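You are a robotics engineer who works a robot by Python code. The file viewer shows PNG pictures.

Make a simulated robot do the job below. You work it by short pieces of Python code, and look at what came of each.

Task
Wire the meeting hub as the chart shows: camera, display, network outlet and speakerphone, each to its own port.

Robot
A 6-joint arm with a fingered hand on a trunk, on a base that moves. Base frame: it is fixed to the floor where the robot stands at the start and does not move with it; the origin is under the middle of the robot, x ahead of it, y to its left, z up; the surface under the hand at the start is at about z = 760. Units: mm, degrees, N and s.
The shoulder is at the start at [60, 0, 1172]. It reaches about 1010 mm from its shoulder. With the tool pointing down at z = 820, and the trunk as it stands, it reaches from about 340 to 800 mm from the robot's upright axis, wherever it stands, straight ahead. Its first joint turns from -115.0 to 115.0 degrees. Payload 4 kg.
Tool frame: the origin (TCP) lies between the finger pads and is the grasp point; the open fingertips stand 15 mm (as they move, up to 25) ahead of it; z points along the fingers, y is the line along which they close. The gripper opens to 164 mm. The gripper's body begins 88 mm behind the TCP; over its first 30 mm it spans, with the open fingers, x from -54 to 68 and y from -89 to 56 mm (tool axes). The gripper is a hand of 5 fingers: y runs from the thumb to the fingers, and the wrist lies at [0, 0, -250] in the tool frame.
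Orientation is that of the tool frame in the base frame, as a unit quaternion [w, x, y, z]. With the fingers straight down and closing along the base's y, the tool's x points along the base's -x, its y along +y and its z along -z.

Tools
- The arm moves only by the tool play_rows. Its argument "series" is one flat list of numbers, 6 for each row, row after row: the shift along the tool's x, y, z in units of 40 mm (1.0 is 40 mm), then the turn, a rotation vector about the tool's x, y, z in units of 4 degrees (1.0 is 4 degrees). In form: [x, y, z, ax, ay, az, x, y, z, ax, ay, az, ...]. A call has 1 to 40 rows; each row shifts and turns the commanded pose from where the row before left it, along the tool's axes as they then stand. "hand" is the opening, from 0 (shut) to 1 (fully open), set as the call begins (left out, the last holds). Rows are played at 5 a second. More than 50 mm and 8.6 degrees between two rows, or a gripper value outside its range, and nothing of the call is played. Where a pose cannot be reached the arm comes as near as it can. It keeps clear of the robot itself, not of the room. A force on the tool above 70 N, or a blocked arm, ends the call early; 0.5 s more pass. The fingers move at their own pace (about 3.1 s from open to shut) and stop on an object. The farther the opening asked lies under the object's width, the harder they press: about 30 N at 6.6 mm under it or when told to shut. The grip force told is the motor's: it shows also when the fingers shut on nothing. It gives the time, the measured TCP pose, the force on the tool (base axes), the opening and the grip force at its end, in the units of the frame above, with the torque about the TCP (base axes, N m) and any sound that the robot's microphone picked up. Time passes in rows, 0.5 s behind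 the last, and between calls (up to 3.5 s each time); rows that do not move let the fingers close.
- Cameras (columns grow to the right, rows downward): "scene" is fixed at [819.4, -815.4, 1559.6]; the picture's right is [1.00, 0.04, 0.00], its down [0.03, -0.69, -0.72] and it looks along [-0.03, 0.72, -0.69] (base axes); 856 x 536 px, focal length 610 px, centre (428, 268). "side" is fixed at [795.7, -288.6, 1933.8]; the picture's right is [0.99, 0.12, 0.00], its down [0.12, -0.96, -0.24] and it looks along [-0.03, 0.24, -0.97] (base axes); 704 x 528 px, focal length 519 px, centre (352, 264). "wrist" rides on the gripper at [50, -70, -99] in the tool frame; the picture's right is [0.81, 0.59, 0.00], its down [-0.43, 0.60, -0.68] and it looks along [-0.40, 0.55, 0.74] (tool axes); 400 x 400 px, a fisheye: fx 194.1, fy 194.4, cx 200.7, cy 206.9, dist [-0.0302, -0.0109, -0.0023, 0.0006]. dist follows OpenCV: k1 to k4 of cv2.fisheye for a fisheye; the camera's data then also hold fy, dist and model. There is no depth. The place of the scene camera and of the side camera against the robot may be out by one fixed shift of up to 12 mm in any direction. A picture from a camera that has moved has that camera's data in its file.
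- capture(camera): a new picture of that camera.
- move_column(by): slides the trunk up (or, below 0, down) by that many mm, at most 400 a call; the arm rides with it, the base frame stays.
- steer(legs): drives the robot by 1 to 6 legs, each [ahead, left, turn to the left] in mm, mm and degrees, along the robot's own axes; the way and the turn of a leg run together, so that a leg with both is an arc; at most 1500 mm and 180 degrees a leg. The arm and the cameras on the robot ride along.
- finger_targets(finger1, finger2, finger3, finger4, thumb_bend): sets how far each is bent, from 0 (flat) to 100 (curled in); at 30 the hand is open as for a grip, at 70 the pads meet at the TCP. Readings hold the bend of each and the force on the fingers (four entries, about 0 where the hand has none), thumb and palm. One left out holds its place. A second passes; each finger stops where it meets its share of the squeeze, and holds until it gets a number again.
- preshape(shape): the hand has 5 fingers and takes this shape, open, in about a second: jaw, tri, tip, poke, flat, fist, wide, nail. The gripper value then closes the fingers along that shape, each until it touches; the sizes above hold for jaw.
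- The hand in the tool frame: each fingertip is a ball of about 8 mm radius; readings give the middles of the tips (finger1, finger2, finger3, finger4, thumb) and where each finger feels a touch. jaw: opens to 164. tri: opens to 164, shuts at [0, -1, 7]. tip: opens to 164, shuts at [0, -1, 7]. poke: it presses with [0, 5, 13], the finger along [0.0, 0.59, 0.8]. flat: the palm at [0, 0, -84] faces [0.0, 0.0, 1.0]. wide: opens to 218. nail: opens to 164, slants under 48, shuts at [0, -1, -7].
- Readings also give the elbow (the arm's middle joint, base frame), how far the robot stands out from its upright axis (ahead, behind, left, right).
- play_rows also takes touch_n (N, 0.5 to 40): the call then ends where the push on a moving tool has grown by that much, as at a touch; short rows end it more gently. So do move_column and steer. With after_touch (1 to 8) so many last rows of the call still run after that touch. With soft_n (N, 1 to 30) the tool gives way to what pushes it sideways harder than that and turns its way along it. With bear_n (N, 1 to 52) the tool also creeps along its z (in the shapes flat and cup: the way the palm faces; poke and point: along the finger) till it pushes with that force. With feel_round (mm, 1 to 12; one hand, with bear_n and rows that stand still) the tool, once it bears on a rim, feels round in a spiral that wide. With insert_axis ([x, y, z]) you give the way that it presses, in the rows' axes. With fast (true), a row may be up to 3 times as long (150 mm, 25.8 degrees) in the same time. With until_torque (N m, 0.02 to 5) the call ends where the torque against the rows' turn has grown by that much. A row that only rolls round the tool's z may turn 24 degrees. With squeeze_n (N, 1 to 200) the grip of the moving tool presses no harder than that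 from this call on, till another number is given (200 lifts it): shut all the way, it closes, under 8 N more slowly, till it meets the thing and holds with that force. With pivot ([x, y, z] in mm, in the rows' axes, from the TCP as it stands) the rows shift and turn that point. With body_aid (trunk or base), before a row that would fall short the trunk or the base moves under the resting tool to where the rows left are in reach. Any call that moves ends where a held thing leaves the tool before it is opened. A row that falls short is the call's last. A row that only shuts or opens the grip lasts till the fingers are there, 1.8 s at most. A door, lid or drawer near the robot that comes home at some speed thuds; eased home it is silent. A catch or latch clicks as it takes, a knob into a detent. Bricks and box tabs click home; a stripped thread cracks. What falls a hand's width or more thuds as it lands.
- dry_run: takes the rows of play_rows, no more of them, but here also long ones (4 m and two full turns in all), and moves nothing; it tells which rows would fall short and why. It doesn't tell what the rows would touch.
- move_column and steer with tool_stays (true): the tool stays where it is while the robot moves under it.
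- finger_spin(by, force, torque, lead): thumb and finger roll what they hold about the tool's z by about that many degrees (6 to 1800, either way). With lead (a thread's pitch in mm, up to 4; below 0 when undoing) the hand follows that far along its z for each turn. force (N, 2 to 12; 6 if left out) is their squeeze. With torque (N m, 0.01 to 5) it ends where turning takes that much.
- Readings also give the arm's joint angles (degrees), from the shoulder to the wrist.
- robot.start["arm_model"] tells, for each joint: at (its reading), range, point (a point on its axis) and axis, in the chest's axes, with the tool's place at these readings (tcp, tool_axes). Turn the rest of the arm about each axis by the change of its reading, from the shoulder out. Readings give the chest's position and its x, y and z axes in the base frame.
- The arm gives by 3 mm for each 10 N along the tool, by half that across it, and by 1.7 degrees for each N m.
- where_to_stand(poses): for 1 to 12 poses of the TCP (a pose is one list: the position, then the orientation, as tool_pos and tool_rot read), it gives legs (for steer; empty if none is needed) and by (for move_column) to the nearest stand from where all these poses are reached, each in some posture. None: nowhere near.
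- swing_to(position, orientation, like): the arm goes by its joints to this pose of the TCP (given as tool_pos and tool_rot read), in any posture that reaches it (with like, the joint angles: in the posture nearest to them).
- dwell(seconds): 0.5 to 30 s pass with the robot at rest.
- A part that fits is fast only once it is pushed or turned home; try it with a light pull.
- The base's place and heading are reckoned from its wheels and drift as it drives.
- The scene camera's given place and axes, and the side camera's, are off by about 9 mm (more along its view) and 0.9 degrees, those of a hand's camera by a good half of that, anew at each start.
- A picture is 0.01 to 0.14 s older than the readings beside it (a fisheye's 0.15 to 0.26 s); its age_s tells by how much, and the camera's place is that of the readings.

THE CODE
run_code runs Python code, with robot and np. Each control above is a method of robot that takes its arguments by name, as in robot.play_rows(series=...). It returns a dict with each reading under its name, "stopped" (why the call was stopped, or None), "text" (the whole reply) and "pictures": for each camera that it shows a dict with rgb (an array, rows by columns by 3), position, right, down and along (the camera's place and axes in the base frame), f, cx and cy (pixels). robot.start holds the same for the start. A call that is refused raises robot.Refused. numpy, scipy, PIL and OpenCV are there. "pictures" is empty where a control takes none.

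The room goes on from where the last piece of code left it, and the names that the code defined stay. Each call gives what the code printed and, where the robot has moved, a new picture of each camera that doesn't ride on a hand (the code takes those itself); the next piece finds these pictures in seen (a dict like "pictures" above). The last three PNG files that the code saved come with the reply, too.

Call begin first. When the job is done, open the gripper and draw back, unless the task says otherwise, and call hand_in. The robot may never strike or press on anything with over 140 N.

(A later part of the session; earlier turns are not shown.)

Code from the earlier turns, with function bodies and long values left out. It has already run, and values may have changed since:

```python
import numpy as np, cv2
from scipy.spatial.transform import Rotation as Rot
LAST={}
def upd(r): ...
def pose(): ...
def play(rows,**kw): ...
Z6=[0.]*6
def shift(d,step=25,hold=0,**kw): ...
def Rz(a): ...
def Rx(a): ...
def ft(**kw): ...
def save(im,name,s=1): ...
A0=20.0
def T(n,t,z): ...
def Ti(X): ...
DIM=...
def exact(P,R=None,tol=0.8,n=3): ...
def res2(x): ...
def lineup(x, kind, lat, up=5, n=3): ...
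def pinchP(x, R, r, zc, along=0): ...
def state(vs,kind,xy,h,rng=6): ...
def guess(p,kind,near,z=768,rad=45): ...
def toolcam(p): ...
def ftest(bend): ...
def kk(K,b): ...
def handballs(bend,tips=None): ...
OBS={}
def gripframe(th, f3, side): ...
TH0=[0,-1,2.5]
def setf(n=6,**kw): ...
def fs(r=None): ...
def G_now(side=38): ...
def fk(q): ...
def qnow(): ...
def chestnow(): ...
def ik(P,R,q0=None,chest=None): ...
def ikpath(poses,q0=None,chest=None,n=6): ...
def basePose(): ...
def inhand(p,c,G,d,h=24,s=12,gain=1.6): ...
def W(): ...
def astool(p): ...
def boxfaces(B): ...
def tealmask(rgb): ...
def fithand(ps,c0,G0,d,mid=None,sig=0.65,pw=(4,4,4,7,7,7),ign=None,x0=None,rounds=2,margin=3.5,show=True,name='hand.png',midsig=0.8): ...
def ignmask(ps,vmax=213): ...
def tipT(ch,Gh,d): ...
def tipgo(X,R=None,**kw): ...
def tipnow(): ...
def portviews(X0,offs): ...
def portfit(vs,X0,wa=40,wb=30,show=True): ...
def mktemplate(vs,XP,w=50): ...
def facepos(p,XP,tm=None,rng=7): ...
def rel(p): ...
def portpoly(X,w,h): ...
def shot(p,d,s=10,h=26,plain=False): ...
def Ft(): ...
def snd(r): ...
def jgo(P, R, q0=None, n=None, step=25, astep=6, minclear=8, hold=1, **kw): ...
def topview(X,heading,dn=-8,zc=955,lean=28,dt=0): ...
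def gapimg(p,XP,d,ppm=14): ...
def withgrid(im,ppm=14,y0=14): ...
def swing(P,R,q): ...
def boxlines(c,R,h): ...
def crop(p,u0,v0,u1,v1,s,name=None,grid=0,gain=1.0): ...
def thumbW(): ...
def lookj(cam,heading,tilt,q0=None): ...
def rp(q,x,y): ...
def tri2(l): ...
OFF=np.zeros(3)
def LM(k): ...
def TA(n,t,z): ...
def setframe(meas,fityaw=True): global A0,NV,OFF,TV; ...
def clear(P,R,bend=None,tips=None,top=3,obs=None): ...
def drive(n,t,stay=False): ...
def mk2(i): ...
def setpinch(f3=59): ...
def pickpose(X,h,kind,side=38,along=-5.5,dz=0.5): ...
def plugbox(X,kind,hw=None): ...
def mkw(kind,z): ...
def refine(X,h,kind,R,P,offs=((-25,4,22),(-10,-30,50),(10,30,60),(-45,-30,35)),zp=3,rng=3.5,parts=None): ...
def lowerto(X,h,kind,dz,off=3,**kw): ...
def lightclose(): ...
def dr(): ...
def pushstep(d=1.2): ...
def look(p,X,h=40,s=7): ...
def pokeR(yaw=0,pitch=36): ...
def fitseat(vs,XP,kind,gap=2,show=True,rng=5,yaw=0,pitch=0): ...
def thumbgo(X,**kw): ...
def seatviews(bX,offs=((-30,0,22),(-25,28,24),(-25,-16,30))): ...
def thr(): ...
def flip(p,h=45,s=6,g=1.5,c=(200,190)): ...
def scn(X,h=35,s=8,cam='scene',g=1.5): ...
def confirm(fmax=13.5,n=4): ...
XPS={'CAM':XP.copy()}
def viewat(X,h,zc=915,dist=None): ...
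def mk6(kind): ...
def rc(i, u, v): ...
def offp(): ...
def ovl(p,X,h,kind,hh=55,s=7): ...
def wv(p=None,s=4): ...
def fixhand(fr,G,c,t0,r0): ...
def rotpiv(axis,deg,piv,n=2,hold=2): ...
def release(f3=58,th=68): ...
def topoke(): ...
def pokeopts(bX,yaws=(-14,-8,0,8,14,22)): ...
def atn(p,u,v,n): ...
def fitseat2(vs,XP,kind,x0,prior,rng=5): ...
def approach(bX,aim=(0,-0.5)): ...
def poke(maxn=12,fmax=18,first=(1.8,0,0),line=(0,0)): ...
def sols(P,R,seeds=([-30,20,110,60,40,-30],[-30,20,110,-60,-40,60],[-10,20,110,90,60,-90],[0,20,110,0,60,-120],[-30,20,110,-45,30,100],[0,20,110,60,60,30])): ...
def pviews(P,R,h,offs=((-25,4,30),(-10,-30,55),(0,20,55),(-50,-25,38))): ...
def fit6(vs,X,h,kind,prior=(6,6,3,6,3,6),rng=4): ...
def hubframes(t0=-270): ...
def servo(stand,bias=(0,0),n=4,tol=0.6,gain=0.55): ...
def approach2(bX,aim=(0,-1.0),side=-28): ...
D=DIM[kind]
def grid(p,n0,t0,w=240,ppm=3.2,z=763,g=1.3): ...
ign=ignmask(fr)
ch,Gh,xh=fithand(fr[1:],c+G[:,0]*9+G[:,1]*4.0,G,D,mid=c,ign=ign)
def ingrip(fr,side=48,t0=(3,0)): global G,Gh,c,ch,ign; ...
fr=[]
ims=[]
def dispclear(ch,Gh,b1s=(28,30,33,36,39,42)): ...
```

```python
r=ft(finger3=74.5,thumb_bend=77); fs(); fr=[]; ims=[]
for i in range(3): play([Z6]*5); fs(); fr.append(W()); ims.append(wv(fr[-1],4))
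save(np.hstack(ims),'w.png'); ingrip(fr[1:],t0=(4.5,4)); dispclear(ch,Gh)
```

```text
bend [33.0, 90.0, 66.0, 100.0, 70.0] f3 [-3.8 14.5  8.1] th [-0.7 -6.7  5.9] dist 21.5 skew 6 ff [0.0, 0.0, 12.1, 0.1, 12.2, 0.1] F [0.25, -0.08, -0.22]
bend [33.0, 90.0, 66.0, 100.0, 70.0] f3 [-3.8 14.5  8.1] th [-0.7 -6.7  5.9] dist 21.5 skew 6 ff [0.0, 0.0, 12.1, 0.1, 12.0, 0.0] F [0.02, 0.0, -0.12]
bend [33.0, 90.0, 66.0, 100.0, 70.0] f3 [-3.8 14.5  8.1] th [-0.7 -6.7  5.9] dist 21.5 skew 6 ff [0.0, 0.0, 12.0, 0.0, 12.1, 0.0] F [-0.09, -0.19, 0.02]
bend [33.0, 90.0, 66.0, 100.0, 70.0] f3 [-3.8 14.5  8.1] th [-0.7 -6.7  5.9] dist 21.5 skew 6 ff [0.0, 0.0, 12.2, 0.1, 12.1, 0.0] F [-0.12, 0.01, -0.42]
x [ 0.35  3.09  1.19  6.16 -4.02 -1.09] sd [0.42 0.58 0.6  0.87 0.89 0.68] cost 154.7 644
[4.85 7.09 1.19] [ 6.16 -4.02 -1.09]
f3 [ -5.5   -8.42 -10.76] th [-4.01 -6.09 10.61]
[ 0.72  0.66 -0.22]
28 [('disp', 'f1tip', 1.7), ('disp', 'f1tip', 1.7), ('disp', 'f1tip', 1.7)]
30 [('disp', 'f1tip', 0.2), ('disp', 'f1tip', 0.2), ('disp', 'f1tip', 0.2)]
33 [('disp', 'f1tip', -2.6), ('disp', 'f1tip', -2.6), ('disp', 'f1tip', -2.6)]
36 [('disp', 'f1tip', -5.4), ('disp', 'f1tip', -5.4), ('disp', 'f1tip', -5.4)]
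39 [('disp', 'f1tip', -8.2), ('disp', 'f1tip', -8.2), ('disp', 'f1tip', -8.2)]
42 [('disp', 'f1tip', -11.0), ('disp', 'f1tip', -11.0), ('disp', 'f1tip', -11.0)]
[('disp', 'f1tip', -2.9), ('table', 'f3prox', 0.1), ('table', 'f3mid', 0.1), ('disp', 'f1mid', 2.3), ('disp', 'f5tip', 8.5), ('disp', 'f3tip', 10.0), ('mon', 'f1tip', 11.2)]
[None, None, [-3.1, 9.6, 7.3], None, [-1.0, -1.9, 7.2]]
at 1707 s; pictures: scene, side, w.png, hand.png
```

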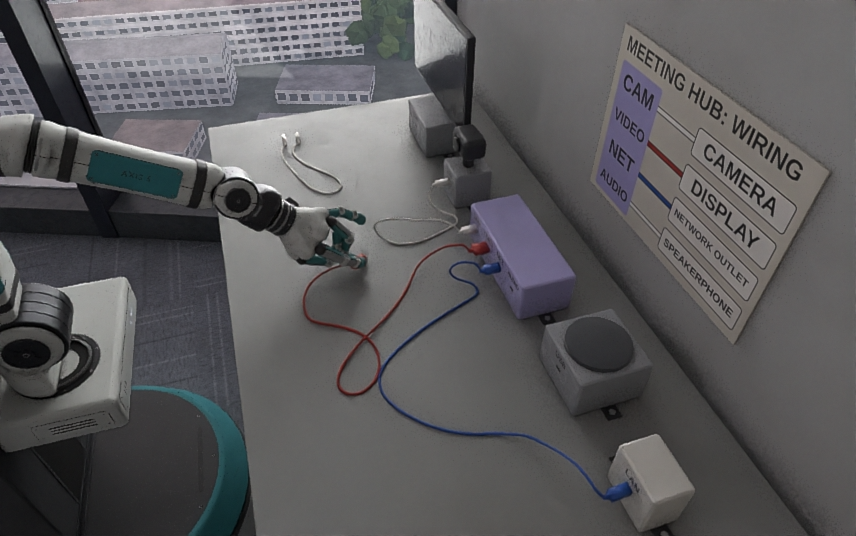

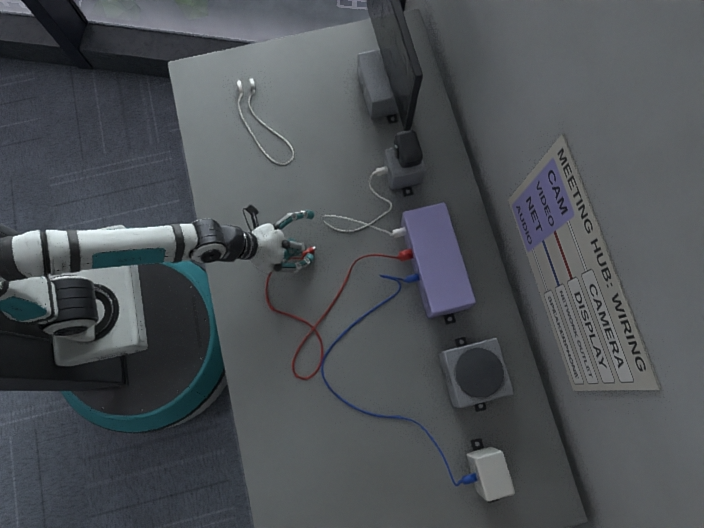

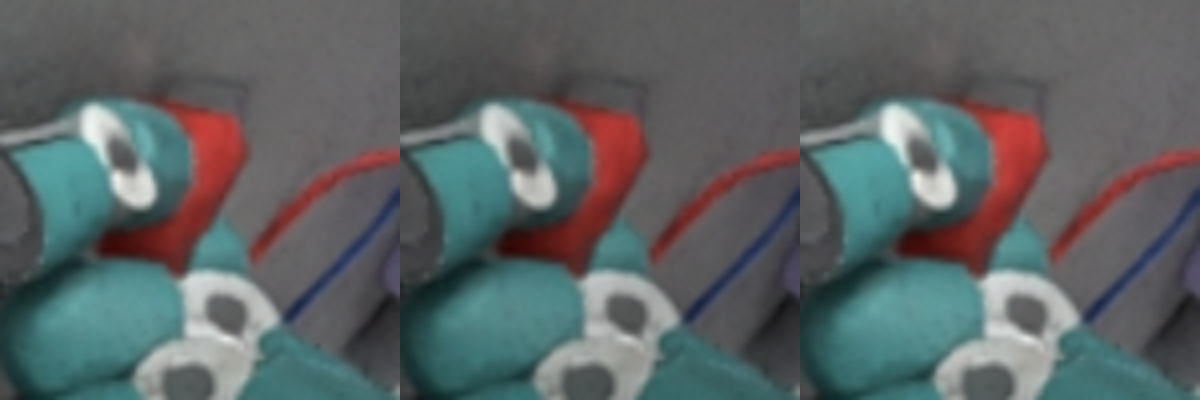

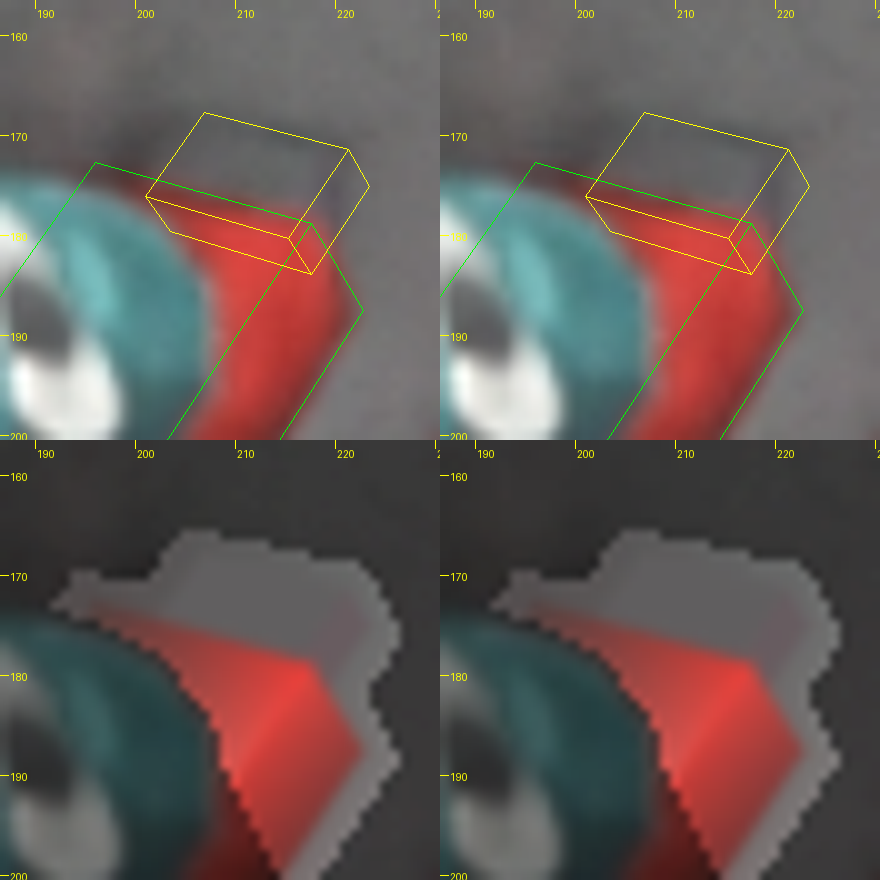

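```python
import inspect
fs(); print(pose(), TH0, LAST.keys())
```

```text
bend [33.0, 90.0, 66.0, 100.0, 70.0] f3 [-3.8 14.5  8.1] th [-0.7 -6.7  5.9] dist 21.5 skew 6 ff [0.0, 0.0, 12.2, 0.1, 12.1, 0.0] F [-0.12, 0.01, -0.42]
(array([645.2,  25.2, 785.6]), array([[ 0.25,  0.69,  0.68],
       [ 0.85, -0.49,  0.19],
       [ 0.47,  0.53, -0.7 ]])) [0, -1, 2.5] dict_keys(['stopped', 'text', 'time_s', 'tool_pos', 'tool_rot', 'ft_force', 'mean force', 'wrist_torque', 'grip_width', 'gripper_force', 'shape', 'bend', 'finger forces', 'fingertips', 'touch', 'joint angles', 'elbow', "joints allow a turn about the tool's z of", 'trunk travel left (down, up)', 'robot x, y, heading', 'stands out', 'chest position', 'chest axes', 'pictures'])
at 1707 s; pictures: none, as the robot has not moved
```

```python
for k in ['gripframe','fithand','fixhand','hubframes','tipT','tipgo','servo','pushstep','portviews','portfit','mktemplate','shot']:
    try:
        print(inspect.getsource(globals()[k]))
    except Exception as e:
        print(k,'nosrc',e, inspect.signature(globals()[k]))
print(OBS, XPS, DIM)
p=W(); save(np.hstack([wv(p), cv2.resize(p['rgb'],(400,400))]),'w.png')
```

```text
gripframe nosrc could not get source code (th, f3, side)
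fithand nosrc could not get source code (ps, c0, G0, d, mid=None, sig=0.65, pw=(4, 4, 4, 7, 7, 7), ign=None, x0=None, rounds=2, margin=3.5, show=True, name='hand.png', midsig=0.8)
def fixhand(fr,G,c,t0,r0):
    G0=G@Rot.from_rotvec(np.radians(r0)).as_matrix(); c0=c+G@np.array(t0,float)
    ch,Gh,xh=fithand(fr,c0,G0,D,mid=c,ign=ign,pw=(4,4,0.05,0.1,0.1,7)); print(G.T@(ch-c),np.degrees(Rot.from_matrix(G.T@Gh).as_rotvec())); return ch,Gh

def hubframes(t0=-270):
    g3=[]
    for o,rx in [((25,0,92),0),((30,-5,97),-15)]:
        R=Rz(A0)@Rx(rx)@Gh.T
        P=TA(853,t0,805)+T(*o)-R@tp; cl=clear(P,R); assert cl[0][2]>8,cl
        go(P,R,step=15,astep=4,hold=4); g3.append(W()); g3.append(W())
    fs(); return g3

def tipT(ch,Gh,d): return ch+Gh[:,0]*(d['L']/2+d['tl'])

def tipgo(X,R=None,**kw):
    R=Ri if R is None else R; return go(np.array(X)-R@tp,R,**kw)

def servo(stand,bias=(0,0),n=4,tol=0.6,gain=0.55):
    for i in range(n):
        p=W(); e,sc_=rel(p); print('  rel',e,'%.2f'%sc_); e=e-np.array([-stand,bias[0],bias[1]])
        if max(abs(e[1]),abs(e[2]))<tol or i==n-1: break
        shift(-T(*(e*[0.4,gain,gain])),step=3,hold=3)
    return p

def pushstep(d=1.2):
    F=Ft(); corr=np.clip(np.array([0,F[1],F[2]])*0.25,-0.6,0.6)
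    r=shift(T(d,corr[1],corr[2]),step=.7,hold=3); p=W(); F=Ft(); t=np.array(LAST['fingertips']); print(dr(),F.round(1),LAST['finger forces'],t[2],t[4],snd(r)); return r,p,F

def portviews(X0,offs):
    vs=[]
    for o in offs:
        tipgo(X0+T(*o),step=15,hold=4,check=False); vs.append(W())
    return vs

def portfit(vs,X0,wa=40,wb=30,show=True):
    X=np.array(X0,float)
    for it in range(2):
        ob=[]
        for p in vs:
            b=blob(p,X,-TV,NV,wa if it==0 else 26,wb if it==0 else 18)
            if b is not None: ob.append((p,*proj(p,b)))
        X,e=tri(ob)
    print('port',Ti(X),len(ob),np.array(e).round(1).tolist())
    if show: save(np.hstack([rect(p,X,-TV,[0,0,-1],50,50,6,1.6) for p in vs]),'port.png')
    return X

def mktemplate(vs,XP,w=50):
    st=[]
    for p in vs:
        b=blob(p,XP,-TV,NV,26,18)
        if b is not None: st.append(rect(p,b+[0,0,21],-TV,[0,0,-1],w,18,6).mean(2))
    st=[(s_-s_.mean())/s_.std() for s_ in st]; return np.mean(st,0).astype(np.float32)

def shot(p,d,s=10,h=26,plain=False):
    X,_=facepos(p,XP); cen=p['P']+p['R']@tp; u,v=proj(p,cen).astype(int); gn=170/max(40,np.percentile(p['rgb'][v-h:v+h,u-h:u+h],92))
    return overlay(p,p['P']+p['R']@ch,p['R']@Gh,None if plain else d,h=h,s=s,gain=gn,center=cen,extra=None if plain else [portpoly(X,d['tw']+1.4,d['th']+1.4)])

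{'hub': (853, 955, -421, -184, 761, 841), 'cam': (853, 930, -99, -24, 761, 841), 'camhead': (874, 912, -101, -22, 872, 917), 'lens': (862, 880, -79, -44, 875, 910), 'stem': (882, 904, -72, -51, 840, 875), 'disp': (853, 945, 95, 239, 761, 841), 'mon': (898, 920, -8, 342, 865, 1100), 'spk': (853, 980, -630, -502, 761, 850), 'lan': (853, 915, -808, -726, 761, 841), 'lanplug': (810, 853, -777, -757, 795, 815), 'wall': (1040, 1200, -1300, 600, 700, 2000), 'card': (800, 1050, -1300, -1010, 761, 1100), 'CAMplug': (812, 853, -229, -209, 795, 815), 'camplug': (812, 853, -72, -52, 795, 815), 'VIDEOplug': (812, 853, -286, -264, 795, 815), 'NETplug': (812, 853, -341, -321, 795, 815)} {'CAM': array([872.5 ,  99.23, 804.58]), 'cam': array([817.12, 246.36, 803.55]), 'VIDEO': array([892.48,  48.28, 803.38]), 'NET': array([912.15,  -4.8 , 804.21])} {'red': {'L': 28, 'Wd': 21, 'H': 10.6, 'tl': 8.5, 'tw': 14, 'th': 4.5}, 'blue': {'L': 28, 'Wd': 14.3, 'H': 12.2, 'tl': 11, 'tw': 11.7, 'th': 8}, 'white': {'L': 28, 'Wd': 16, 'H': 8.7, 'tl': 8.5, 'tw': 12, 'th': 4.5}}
at 1707 s; pictures: w.png
```

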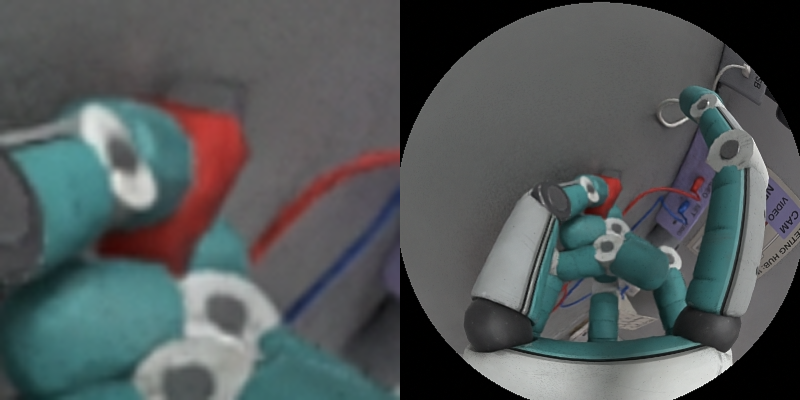

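```python
P0,R0=pose(); print('plug centre',(P0+R0@ch).round(1),'axes',(R0@Gh).round(2))
r=shift(np.array([0,0,-20.]),step=1.5,touch_n=1.5,hold=2); print(r['stopped'],pose()[0],Ft().round(1)); fs(); print(LAST['touch'])
P1,R1=pose(); print('plug centre',(P1+R1@ch).round(1))
ims=[wv()]
save(np.hstack(ims),'w.png')
```

```text
plug centre [655.7  23.9 773.9] axes [[ 0.63  0.09 -0.77]
 [ 0.75 -0.33  0.58]
 [-0.2  -0.94 -0.27]]
stopped in row 4: the force on the tool changed by as much as was asked; the commanded pose now lies on the row's line, as far along as the tool got [646.1  28.4 785.2] [0.3 0.1 1.2]
bend [33.0, 90.0, 66.0, 100.0, 70.0] f3 [-3.2 15.   9.2] th [-0.1 -6.1  5.7] dist 21.6 skew 9 ff [0.0, 0.1, 12.0, 0.0, 12.2, 0.0] F [0.2, 0.2, 1.2]
[None, None, [-2.5, 9.5, 7.2], None, [-0.8, -2.2, 7.1]]
plug centre [656.6  27.1 773.5]
at 1708 s; pictures: scene, side, w.png
```

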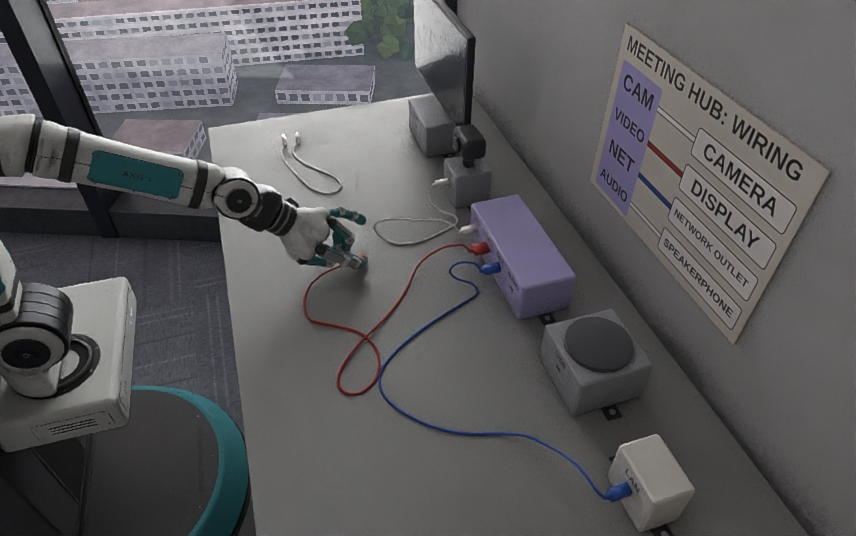

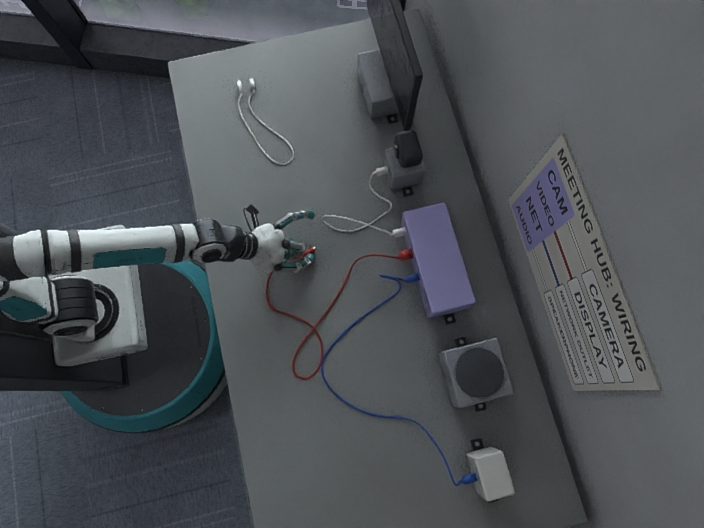

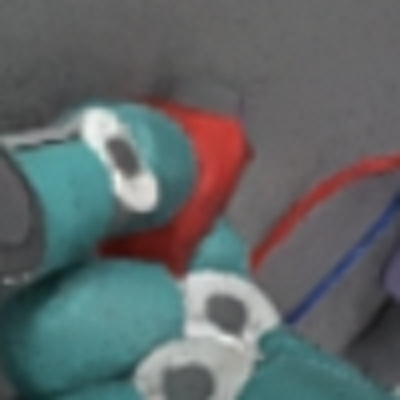

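```python
r=shift(np.array([0,0,10.]),step=2,hold=4); fs(); print(pose()[0])
fr=[W(),W()]
P1,R1=pose(); print('plug centre',(P1+R1@ch).round(1))
c,G=G_now(side=48)
ch2,Gh2,xh=fithand(fr,ch,Gh,D,mid=c,ign=ign); print(G.T@(ch2-c),np.degrees(Rot.from_matrix(G.T@Gh2).as_rotvec()),(R1@Gh2).round(2))
for h in (40,50):
    Ru=Rz(h)@Rx(-90)@Gh2.T
    Xc=P1+R1@ch2; Xc[2]=771.5
    for dz in (0,-5): print(h,dz,clear(Xc-Ru@ch2+[0,0,dz],Ru,top=4),ik(Xc-Ru@ch2,Ru)[0].round())
print(qnow())
```

```text
bend [33.0, 90.0, 66.0, 100.0, 70.0] f3 [-3.2 15.   9.2] th [-0.1 -6.5  5.3] dist 22.1 skew 10 ff [0.0, 0.1, 12.0, 0.0, 12.1, 0.0] F [-0.18, 0.04, -0.03]
[645.6  29.4 794.9]
plug centre [656.1  28.1 783.2]
x [-0.41 -0.44  0.1   1.16 -0.16 -0.52] sd [0.34 0.49 0.64 0.82 0.85 0.58] cost 155.1 707
[3.9  7.05 0.93] [ 4.49 -0.92 -1.7 ] [[ 0.63  0.08 -0.77]
 [ 0.75 -0.31  0.58]
 [-0.19 -0.95 -0.25]]
40 0 [('table', 'f5tip', 8.8), ('table', 'f3tip', 10.6), ('table', 'f5mid', 15.3), ('table', 'f4prox', 18.0)] [  1.  -6. 128.   9.  10.  56.]
40 -5 [('table', 'f5tip', 3.8), ('table', 'f3tip', 5.6), ('table', 'f5mid', 10.3), ('table', 'f4prox', 13.0)] [  1.  -6. 128.   9.  10.  56.]
50 0 [('table', 'f5tip', 8.8), ('table', 'f3tip', 10.6), ('table', 'f5mid', 15.3), ('table', 'f4prox', 18.0)] [  6.  -5. 127.  49.  17.   7.]
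50 -5 [('table', 'f5tip', 3.8), ('table', 'f3tip', 5.6), ('table', 'f5mid', 10.3), ('table', 'f4prox', 13.0)] [  6.  -5. 127.  49.  17.   7.]
[ -2.7  -6.3 124.5 -16.1  17.5  61.3]
at 1710 s; pictures: scene, side, hand.png
```

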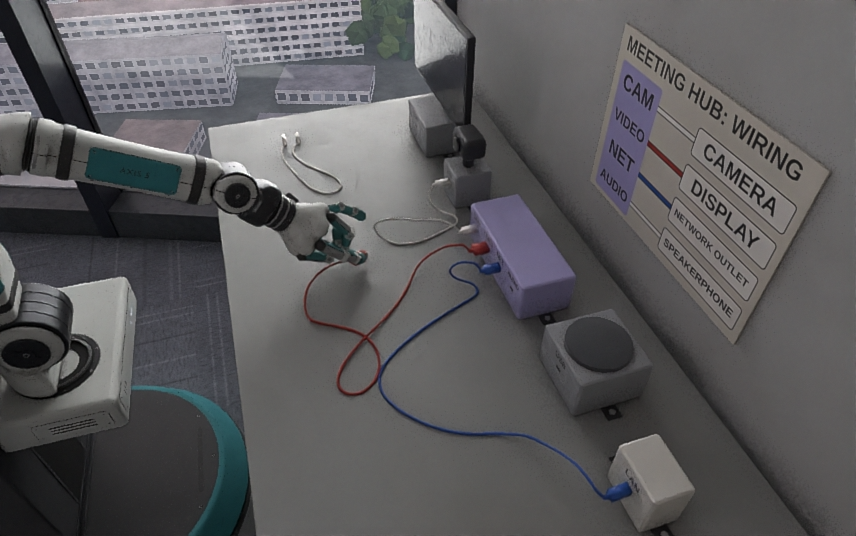

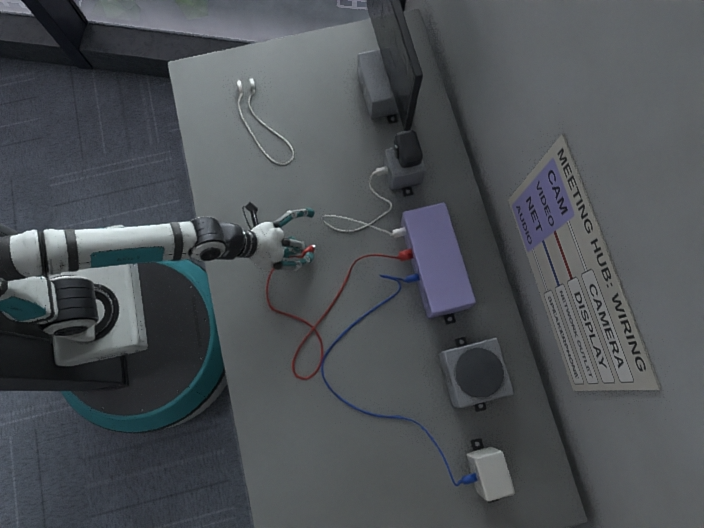

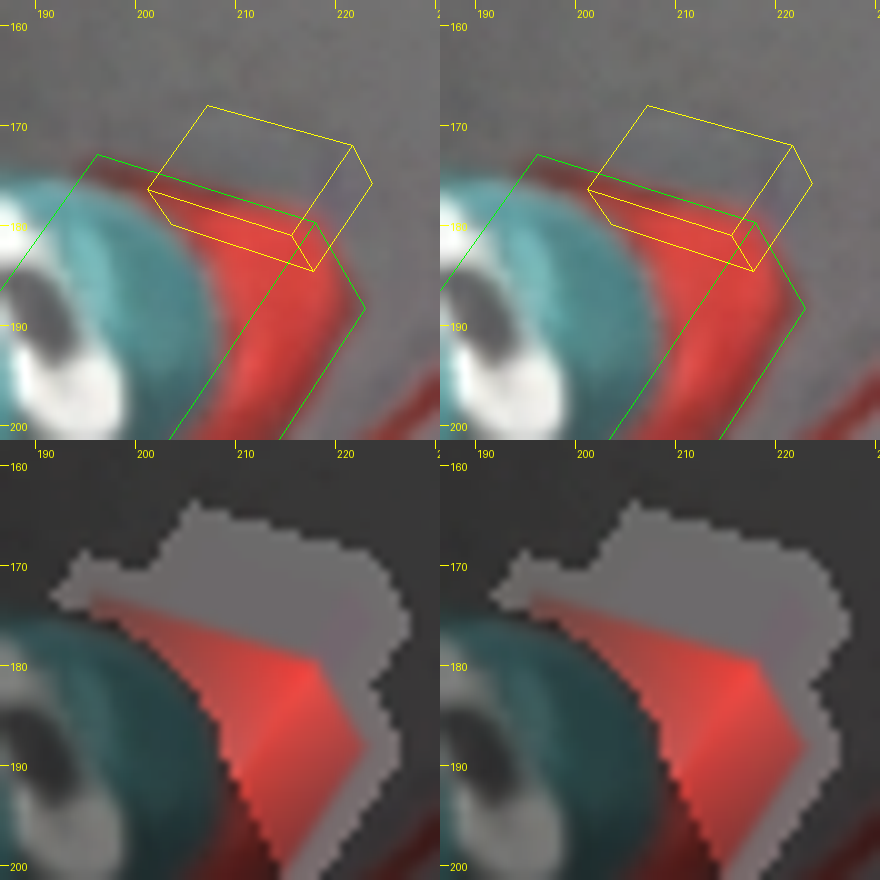

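```python
ch,Gh=ch2,Gh2
h=31
Ru=Rz(h)@Rx(-90)@Gh.T
Xc=P1+R1@ch; Xc[2]=781
print(ik(Xc-Ru@ch,Ru)[0].round())
jgo(Xc-Ru@ch,Ru,hold=3,minclear=5,astep=3); exact(Xc-Ru@ch,Ru); P,R=pose(); print((R@Gh).round(2),P+R@ch); fs()
r=shift(np.array([0,0,-14.]),step=1.0,touch_n=1.5,hold=2); P,R=pose(); print(r['stopped'],P+R@ch,Ft().round(1)); fs()
ims=[wv()]
save(np.hstack(ims),'w.png')
```

```text
[ -4.  -6. 126. -36.  15. 109.]
[[ 0.86 -0.   -0.52]
 [ 0.52 -0.    0.86]
 [-0.   -1.   -0.  ]] [656.1   27.49 780.72]
bend [33.0, 90.0, 66.0, 100.0, 70.0] f3 [-3.2 15.   9.2] th [ 0.6 -6.   5. ] dist 21.8 skew 11 ff [0.1, 0.1, 12.2, 0.1, 12.1, 0.1] F [-0.9, 0.5, -0.3]
stopped in row 13: the force on the tool changed by as much as was asked; the commanded pose now lies on the row's line, as far along as the tool got [657.    27.19 769.52] [0.6 0.3 0.4]
bend [33.0, 90.0, 66.0, 100.0, 70.0] f3 [-3.2 15.   9.2] th [ 0.6 -6.   5. ] dist 21.8 skew 11 ff [0.0, 0.0, 12.2, 0.0, 12.4, 0.0] F [0.5, 0.5, 0.4]
at 1719 s; pictures: scene, side, w.png
```

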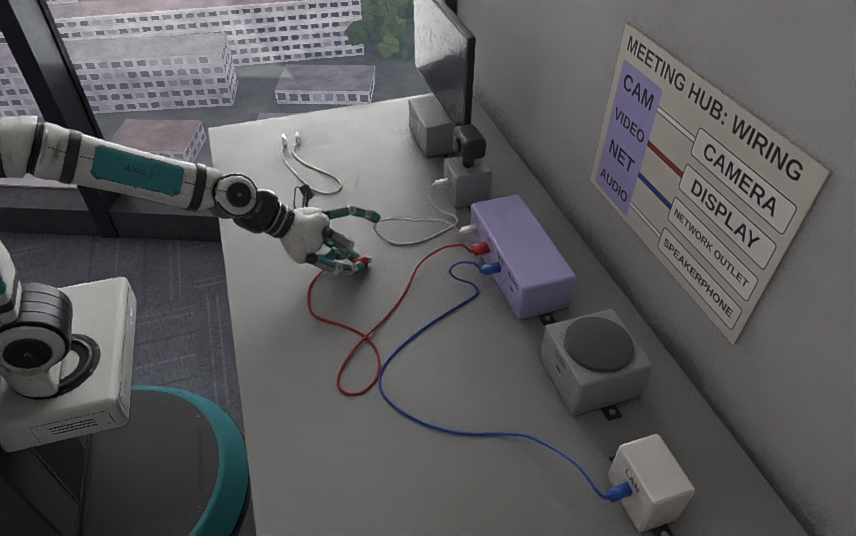

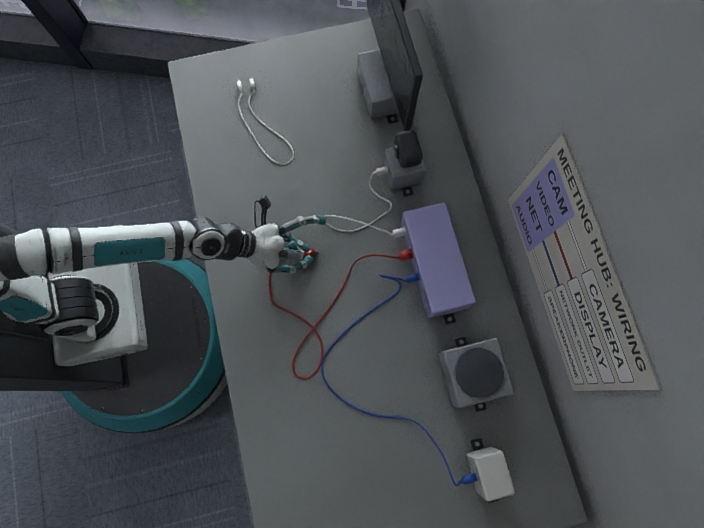

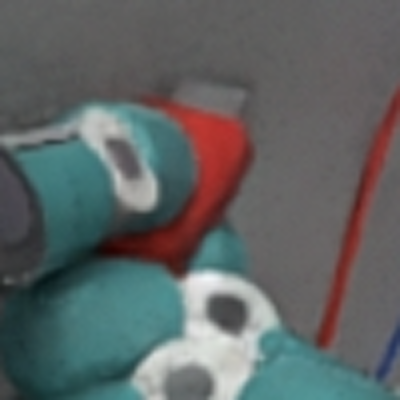

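```python
ims=[]
for i in range(6):
    r=shift(np.array([0,0,-1.1]),step=.6,hold=3); P,R=pose(); t=np.array(LAST['fingertips'])
    print((P+R@ch).round(1),Ft().round(1),LAST['finger forces'],'f3z %.1f thz %.1f'%((P+R@t[2])[2],(P+R@t[4])[2]),LAST['touch'][2],LAST['touch'][4]); ims.append(wv(s=3))
    if Ft()[2]>13: break
save(np.hstack(ims),'w.png')
```

```text
[657.3  26.8 768.2] [-0.5  0.2  2.5] [0.0, 0.0, 12.2, 0.1, 12.6, 0.1] f3z 776.3 thz 775.3 [-2.6, 9.7, 7.4] [-1.6, -1.7, 6.9]
[655.4  26.8 767.4] [ 0.5 -0.3  1.7] [0.0, 0.0, 12.3, 0.0, 12.1, 0.0] f3z 775.5 thz 774.5 [-2.5, 9.7, 6.5] [-1.3, -1.0, 6.8]
[655.3  27.4 766.9] [ 0.2 -0.7  3.6] [0.1, 0.1, 12.8, 0.1, 12.2, 0.1] f3z 775.6 thz 774.0 [-3.4, 10.5, 7.4] [-0.7, -0.8, 6.5]
[656.1  28.2 766.9] [-0.4 -0.9  3.9] [0.0, 0.0, 13.0, 0.0, 12.3, 0.0] f3z 775.6 thz 774.0 [-2.2, 11.2, 7.2] [-0.6, -1.2, 5.5]
[655.7  29.4 766.8] [-0.4 -0.1  6.8] [0.0, 0.1, 13.2, 0.0, 13.2, 0.0] f3z 776.5 thz 774.6 [-1.7, 10.7, 7.3] [-0.6, 0.0, 6.3]
[655.7  29.5 766.5] [-0.1  0.2  7.2] [0.0, 0.0, 13.3, 0.1, 13.7, 0.0] f3z 776.2 thz 774.3 [-2.1, 11.3, 7.0] [-0.8, -0.5, 6.3]
at 1725 s; pictures: scene, side, w.png
```

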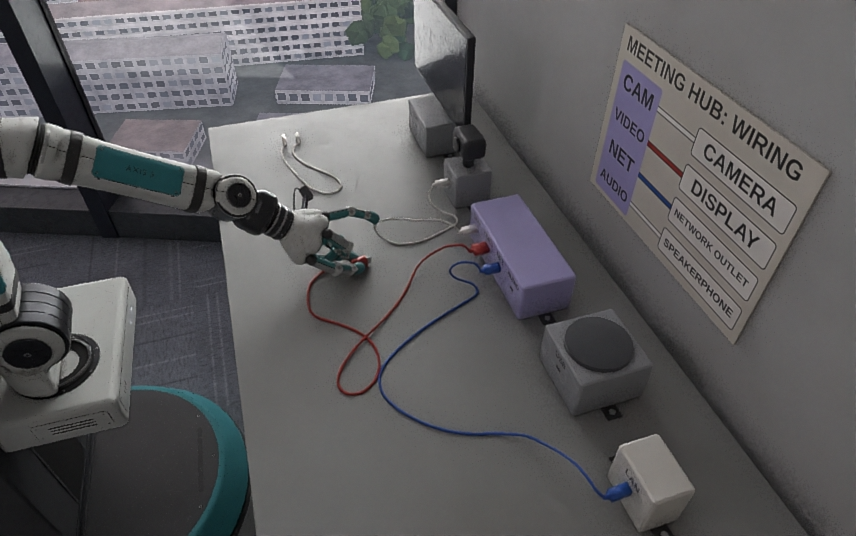

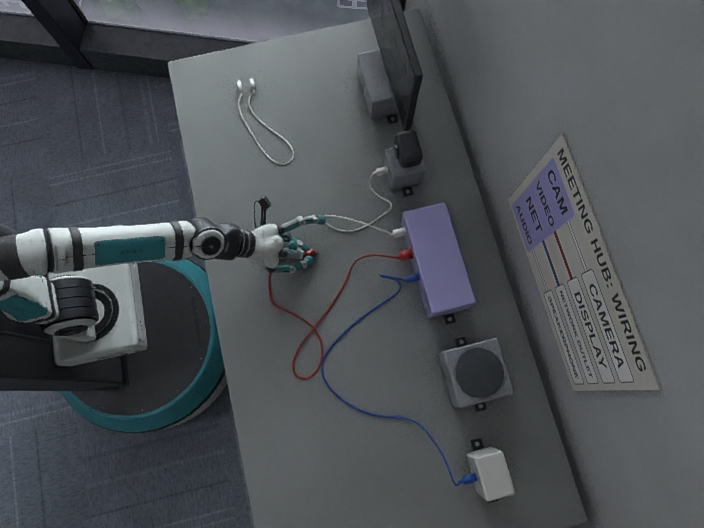

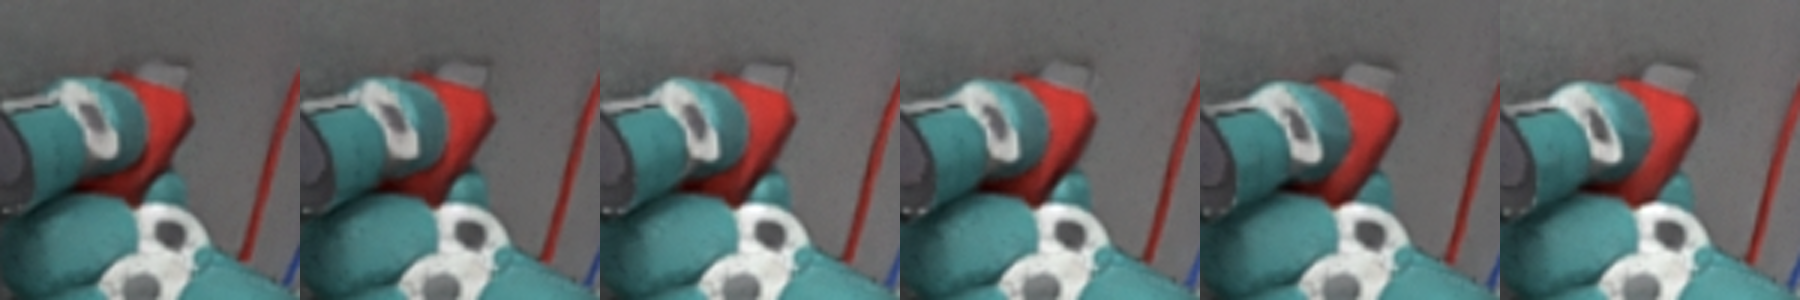

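```python
ims=[]
for i in range(3):
    r=shift(np.array([0,0,-1.1]),step=.6,hold=3); P,R=pose(); t=np.array(LAST['fingertips'])
    print((P+R@ch).round(1),Ft().round(1),LAST['finger forces'],'f3z %.1f thz %.1f'%((P+R@t[2])[2],(P+R@t[4])[2]),LAST['touch'][2],LAST['touch'][4]); ims.append(wv(s=3))
    if Ft()[2]>12: break
r=shift(np.array([0,0,16.]),step=1.5,hold=4); fs(); ims.append(wv(s=3))
save(np.hstack(ims),'w.png')
fr=[W(),W()]
ingrip(fr,side=48,t0=(4,4)); P,R=pose(); print((R@Gh).round(2),P+R@ch)
```

```text
[656.   27.1 766. ] [0.1 0.5 8.8] [0.1, 0.0, 13.6, 0.1, 14.1, 0.0] f3z 775.8 thz 773.0 [-2.2, 11.4, 6.5] [-0.5, -0.2, 6.1]
[656.6  30.2 763.7] [ 0.2  0.6 10.7] [0.0, 0.0, 14.0, 0.1, 14.7, 0.0] f3z 772.6 thz 770.7 [-2.3, 11.5, 7.8] [-0.8, 0.4, 5.1]
[656.6  30.3 763.4] [ 0.5  1.7 10.7] [0.0, 0.0, 13.8, 0.0, 15.4, 0.1] f3z 772.3 thz 772.9 [-2.1, 11.7, 6.8] [-0.6, 1.3, 5.2]
bend [33.0, 90.0, 65.0, 100.0, 72.0] f3 [-3.9 16.7  9.5] th [-0.1 -4.4  3.4] dist 22.3 skew 16 ff [0.0, 0.0, 13.2, 0.0, 13.2, 0.0] F [0.05, -0.01, -0.13]
x [-0.73  0.13  0.03  4.44  3.98  3.48] sd [0.25 0.36 0.56 0.5  0.58 0.34] cost 336.2 856
[3.27 4.13 0.03] [4.44 3.98 3.48]
f3 [ -2.77  -4.81 -11.04] th [-4.26 -3.04 11.13]
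[[ 0.87 -0.12 -0.48]
 [ 0.48  0.03  0.88]
 [-0.09 -0.99  0.08]] [657.31  26.08 778.02]
at 1732 s; pictures: scene, side, w.png, hand.png
```

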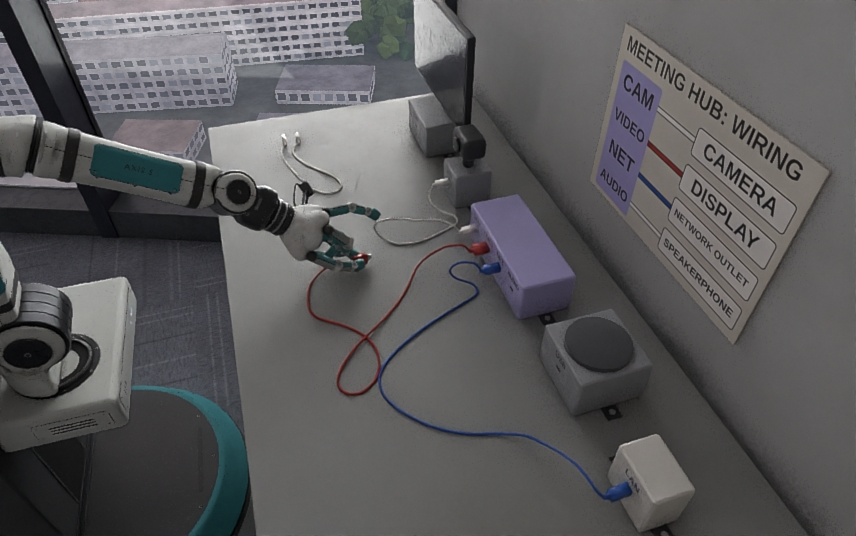

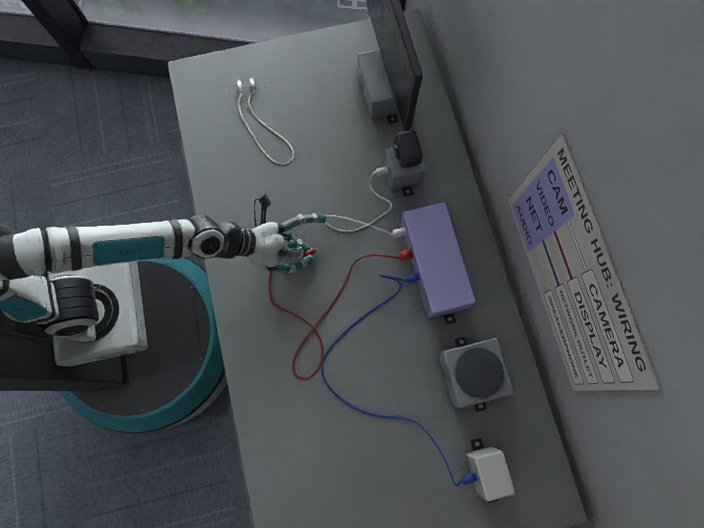

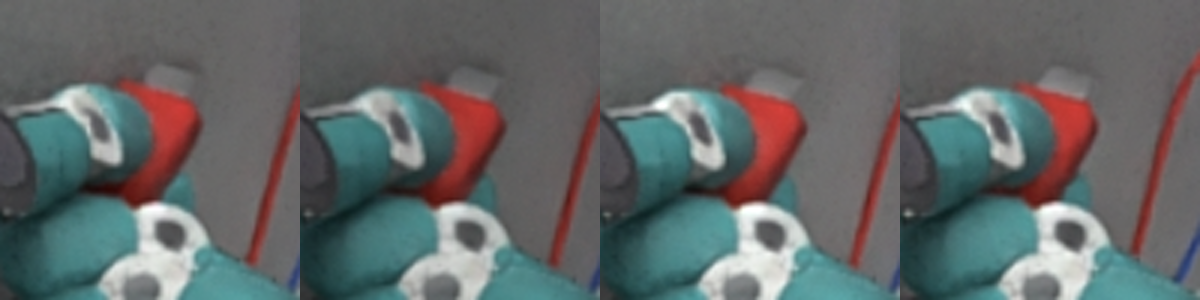

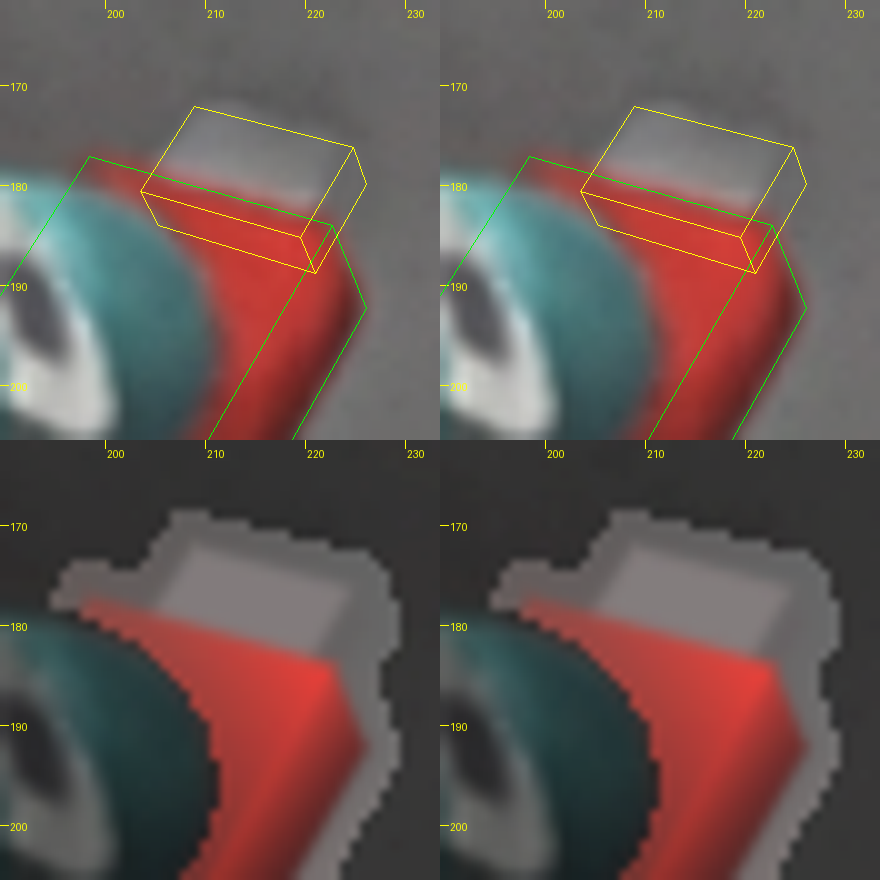

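```python
r=shift(np.array([0,0,50.]),step=6,hold=2); fs()
r=upd(robot.move_column(by=40)); fs(); print(pose()[0],LAST['chest position'],qnow())
dispclear(ch,Gh)
cp=LAST['chest position']
P,R=pose(); Xc=P+R@ch; print(Ti(Xc)-OFF)
for a,b in ((60,-70),(50,-55),(30,-30),(A0,0)):
    Rr=Rz(a)@Rx(b)@Gh.T; print(a,b,sols(TA(700,-230,875)-Rr@ch,Rr))
```

```text
bend [33.0, 90.0, 65.0, 100.0, 72.0] f3 [-3.9 16.7  9.5] th [-0.1 -4.4  3.4] dist 22.3 skew 16 ff [0.0, 0.0, 13.0, 0.0, 13.2, 0.0] F [0.01, 0.11, -0.14]
bend [33.0, 90.0, 65.0, 100.0, 72.0] f3 [-3.9 16.7  9.5] th [-0.1 -4.4  3.4] dist 22.3 skew 16 ff [0.1, 0.0, 13.3, 0.1, 13.2, 0.0] F [0.5, -1.1, 0.2]
[645.6  29.8 876.5] [70.9, -179.5, 811.5] [ -4.6  -9.4 122.8 -25.8  20.7  98.5]
[ 0.77  0.58 -0.27]
28 [('mon', 'f1tip', 6.0), ('mon', 'f1tip', 0.5), ('mon', 'f1tip', -3.4)]
30 [('mon', 'f1tip', 7.0), ('mon', 'f1tip', 1.8), ('mon', 'f1tip', -1.6)]
33 [('disp', 'f1tip', 6.5), ('disp', 'f1tip', 6.5), ('mon', 'f1tip', 2.9)]
36 [('disp', 'f1tip', 3.2), ('disp', 'f1tip', 3.2), ('disp', 'f1tip', 3.2)]
39 [('disp', 'f1tip', -0.1), ('disp', 'f1tip', -0.1), ('disp', 'f1tip', -0.1)]
42 [('disp', 'f1tip', -3.4), ('disp', 'f1tip', -3.4), ('disp', 'f1tip', -3.4)]
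[('table', 'f3prox', 2.1), ('table', 'f3mid', 2.1), ('mon', 'f1tip', 3.9), ('disp', 'f1tip', 6.2), ('disp', 'f3tip', 7.3), ('disp', 'f5tip', 8.8), ('disp', 'f1mid', 12.3)]
[None, None, [-3.0, 12.5, 7.2], None, [-0.8, 1.0, 5.3]]
[ 623.22 -210.38  868.52]
60 -70 [([16.0, 10.0, 101.0, 55.0, 48.0, 3.0], 28), ([16.0, 10.0, 101.0, -125.0, -48.0, -177.0], -5)]
50 -55 [([17.0, 11.0, 100.0, 56.0, 50.0, 20.0], 29), ([17.0, 11.0, 100.0, -124.0, -50.0, -159.0], 13)]
30 -30 [([18.0, 10.0, 105.0, 69.0, 47.0, 39.0], 28), ([18.0, 10.0, 105.0, -111.0, -47.0, -141.0], 28)]
20.754976766599054 0 [([22.0, 13.0, 111.0, 94.0, 56.0, 42.0], 25), ([22.0, 13.0, 111.0, -86.0, -56.0, -138.0], 25)]
at 1735 s; pictures: scene, side
```

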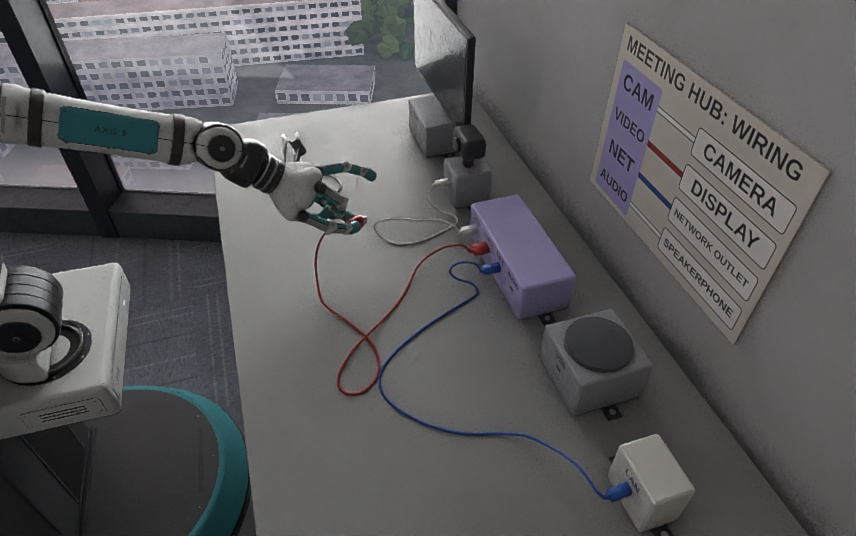

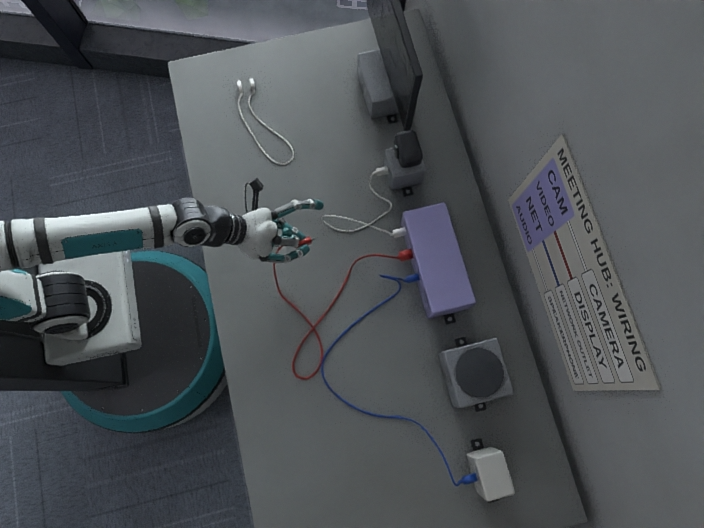

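```python
grp=[W()]
for (a,b),(n,t,z) in zip(((55,-75),(50,-55),(30,-30),(A0,0)),((650,-220,865),(680,-230,870),(700,-240,875),(720,-250,880))):
    Rr=Rz(a)@Rx(b)@Gh.T
    jgo(TA(n,t,z)-Rr@ch,Rr,q0=np.array([16,10,101,55,48,20.]),hold=4,step=15,astep=4); grp.append(W()); fs()
    if LAST['finger forces'][2]<5: break
r=upd(robot.move_column(by=60,tool_stays=True)); fs(); print(LAST['chest position'],qnow())
ign=ignmask(grp); c,G=G_now(side=48)
ch,Gh,xh=fithand(grp[1:],ch,Gh,D,mid=c,ign=ign); print(G.T@(ch-c),np.degrees(Rot.from_matrix(G.T@Gh).as_rotvec()))
tp=tipT(ch,Gh,D); Ri=Rz(A0)@Gh.T
```

```text
bend [33.0, 90.0, 65.0, 100.0, 72.0] f3 [-3.9 16.7  9.5] th [-0.1 -4.4  3.4] dist 22.3 skew 16 ff [0.0, 0.1, 13.0, 0.1, 13.1, 0.0] F [-0.17, 0.3, -0.08]
bend [33.0, 90.0, 65.0, 100.0, 72.0] f3 [-3.9 16.7  9.5] th [-0.1 -4.4  3.4] dist 22.3 skew 16 ff [0.1, 0.0, 13.0, 0.1, 12.9, 0.0] F [-0.25, 0.15, -0.2]
bend [33.0, 90.0, 65.0, 100.0, 72.0] f3 [-3.9 16.7  9.5] th [-0.1 -4.4  3.4] dist 22.3 skew 16 ff [0.0, 0.1, 13.0, 0.0, 12.9, 0.0] F [-0.11, -0.05, -0.37]
bend [33.0, 90.0, 65.0, 100.0, 72.0] f3 [-3.9 16.7  9.5] th [-0.1 -4.4  3.4] dist 22.3 skew 16 ff [0.0, 0.0, 13.0, 0.1, 12.8, 0.1] F [-0.38, 0.02, -0.15]
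bend [33.0, 90.0, 65.0, 100.0, 72.0] f3 [-3.9 16.7  9.5] th [-0.1 -4.4  3.4] dist 22.3 skew 16 ff [0.1, 0.0, 13.0, 0.0, 12.8, 0.1] F [0.3, -0.2, -1.5]
[71.5, -179.4, 873.7] [ 22.9  21.6 108.9  96.9  58.   34.9]
x [-0.69 -0.2   0.55  0.81 -1.91 -1.7 ] sd [0.23 0.22 0.42 0.37 0.31 0.2 ] cost 823.3 855
[2.63 3.84 0.61] [5.25 2.16 1.68]
at 1751 s; pictures: scene, side, hand.png
```

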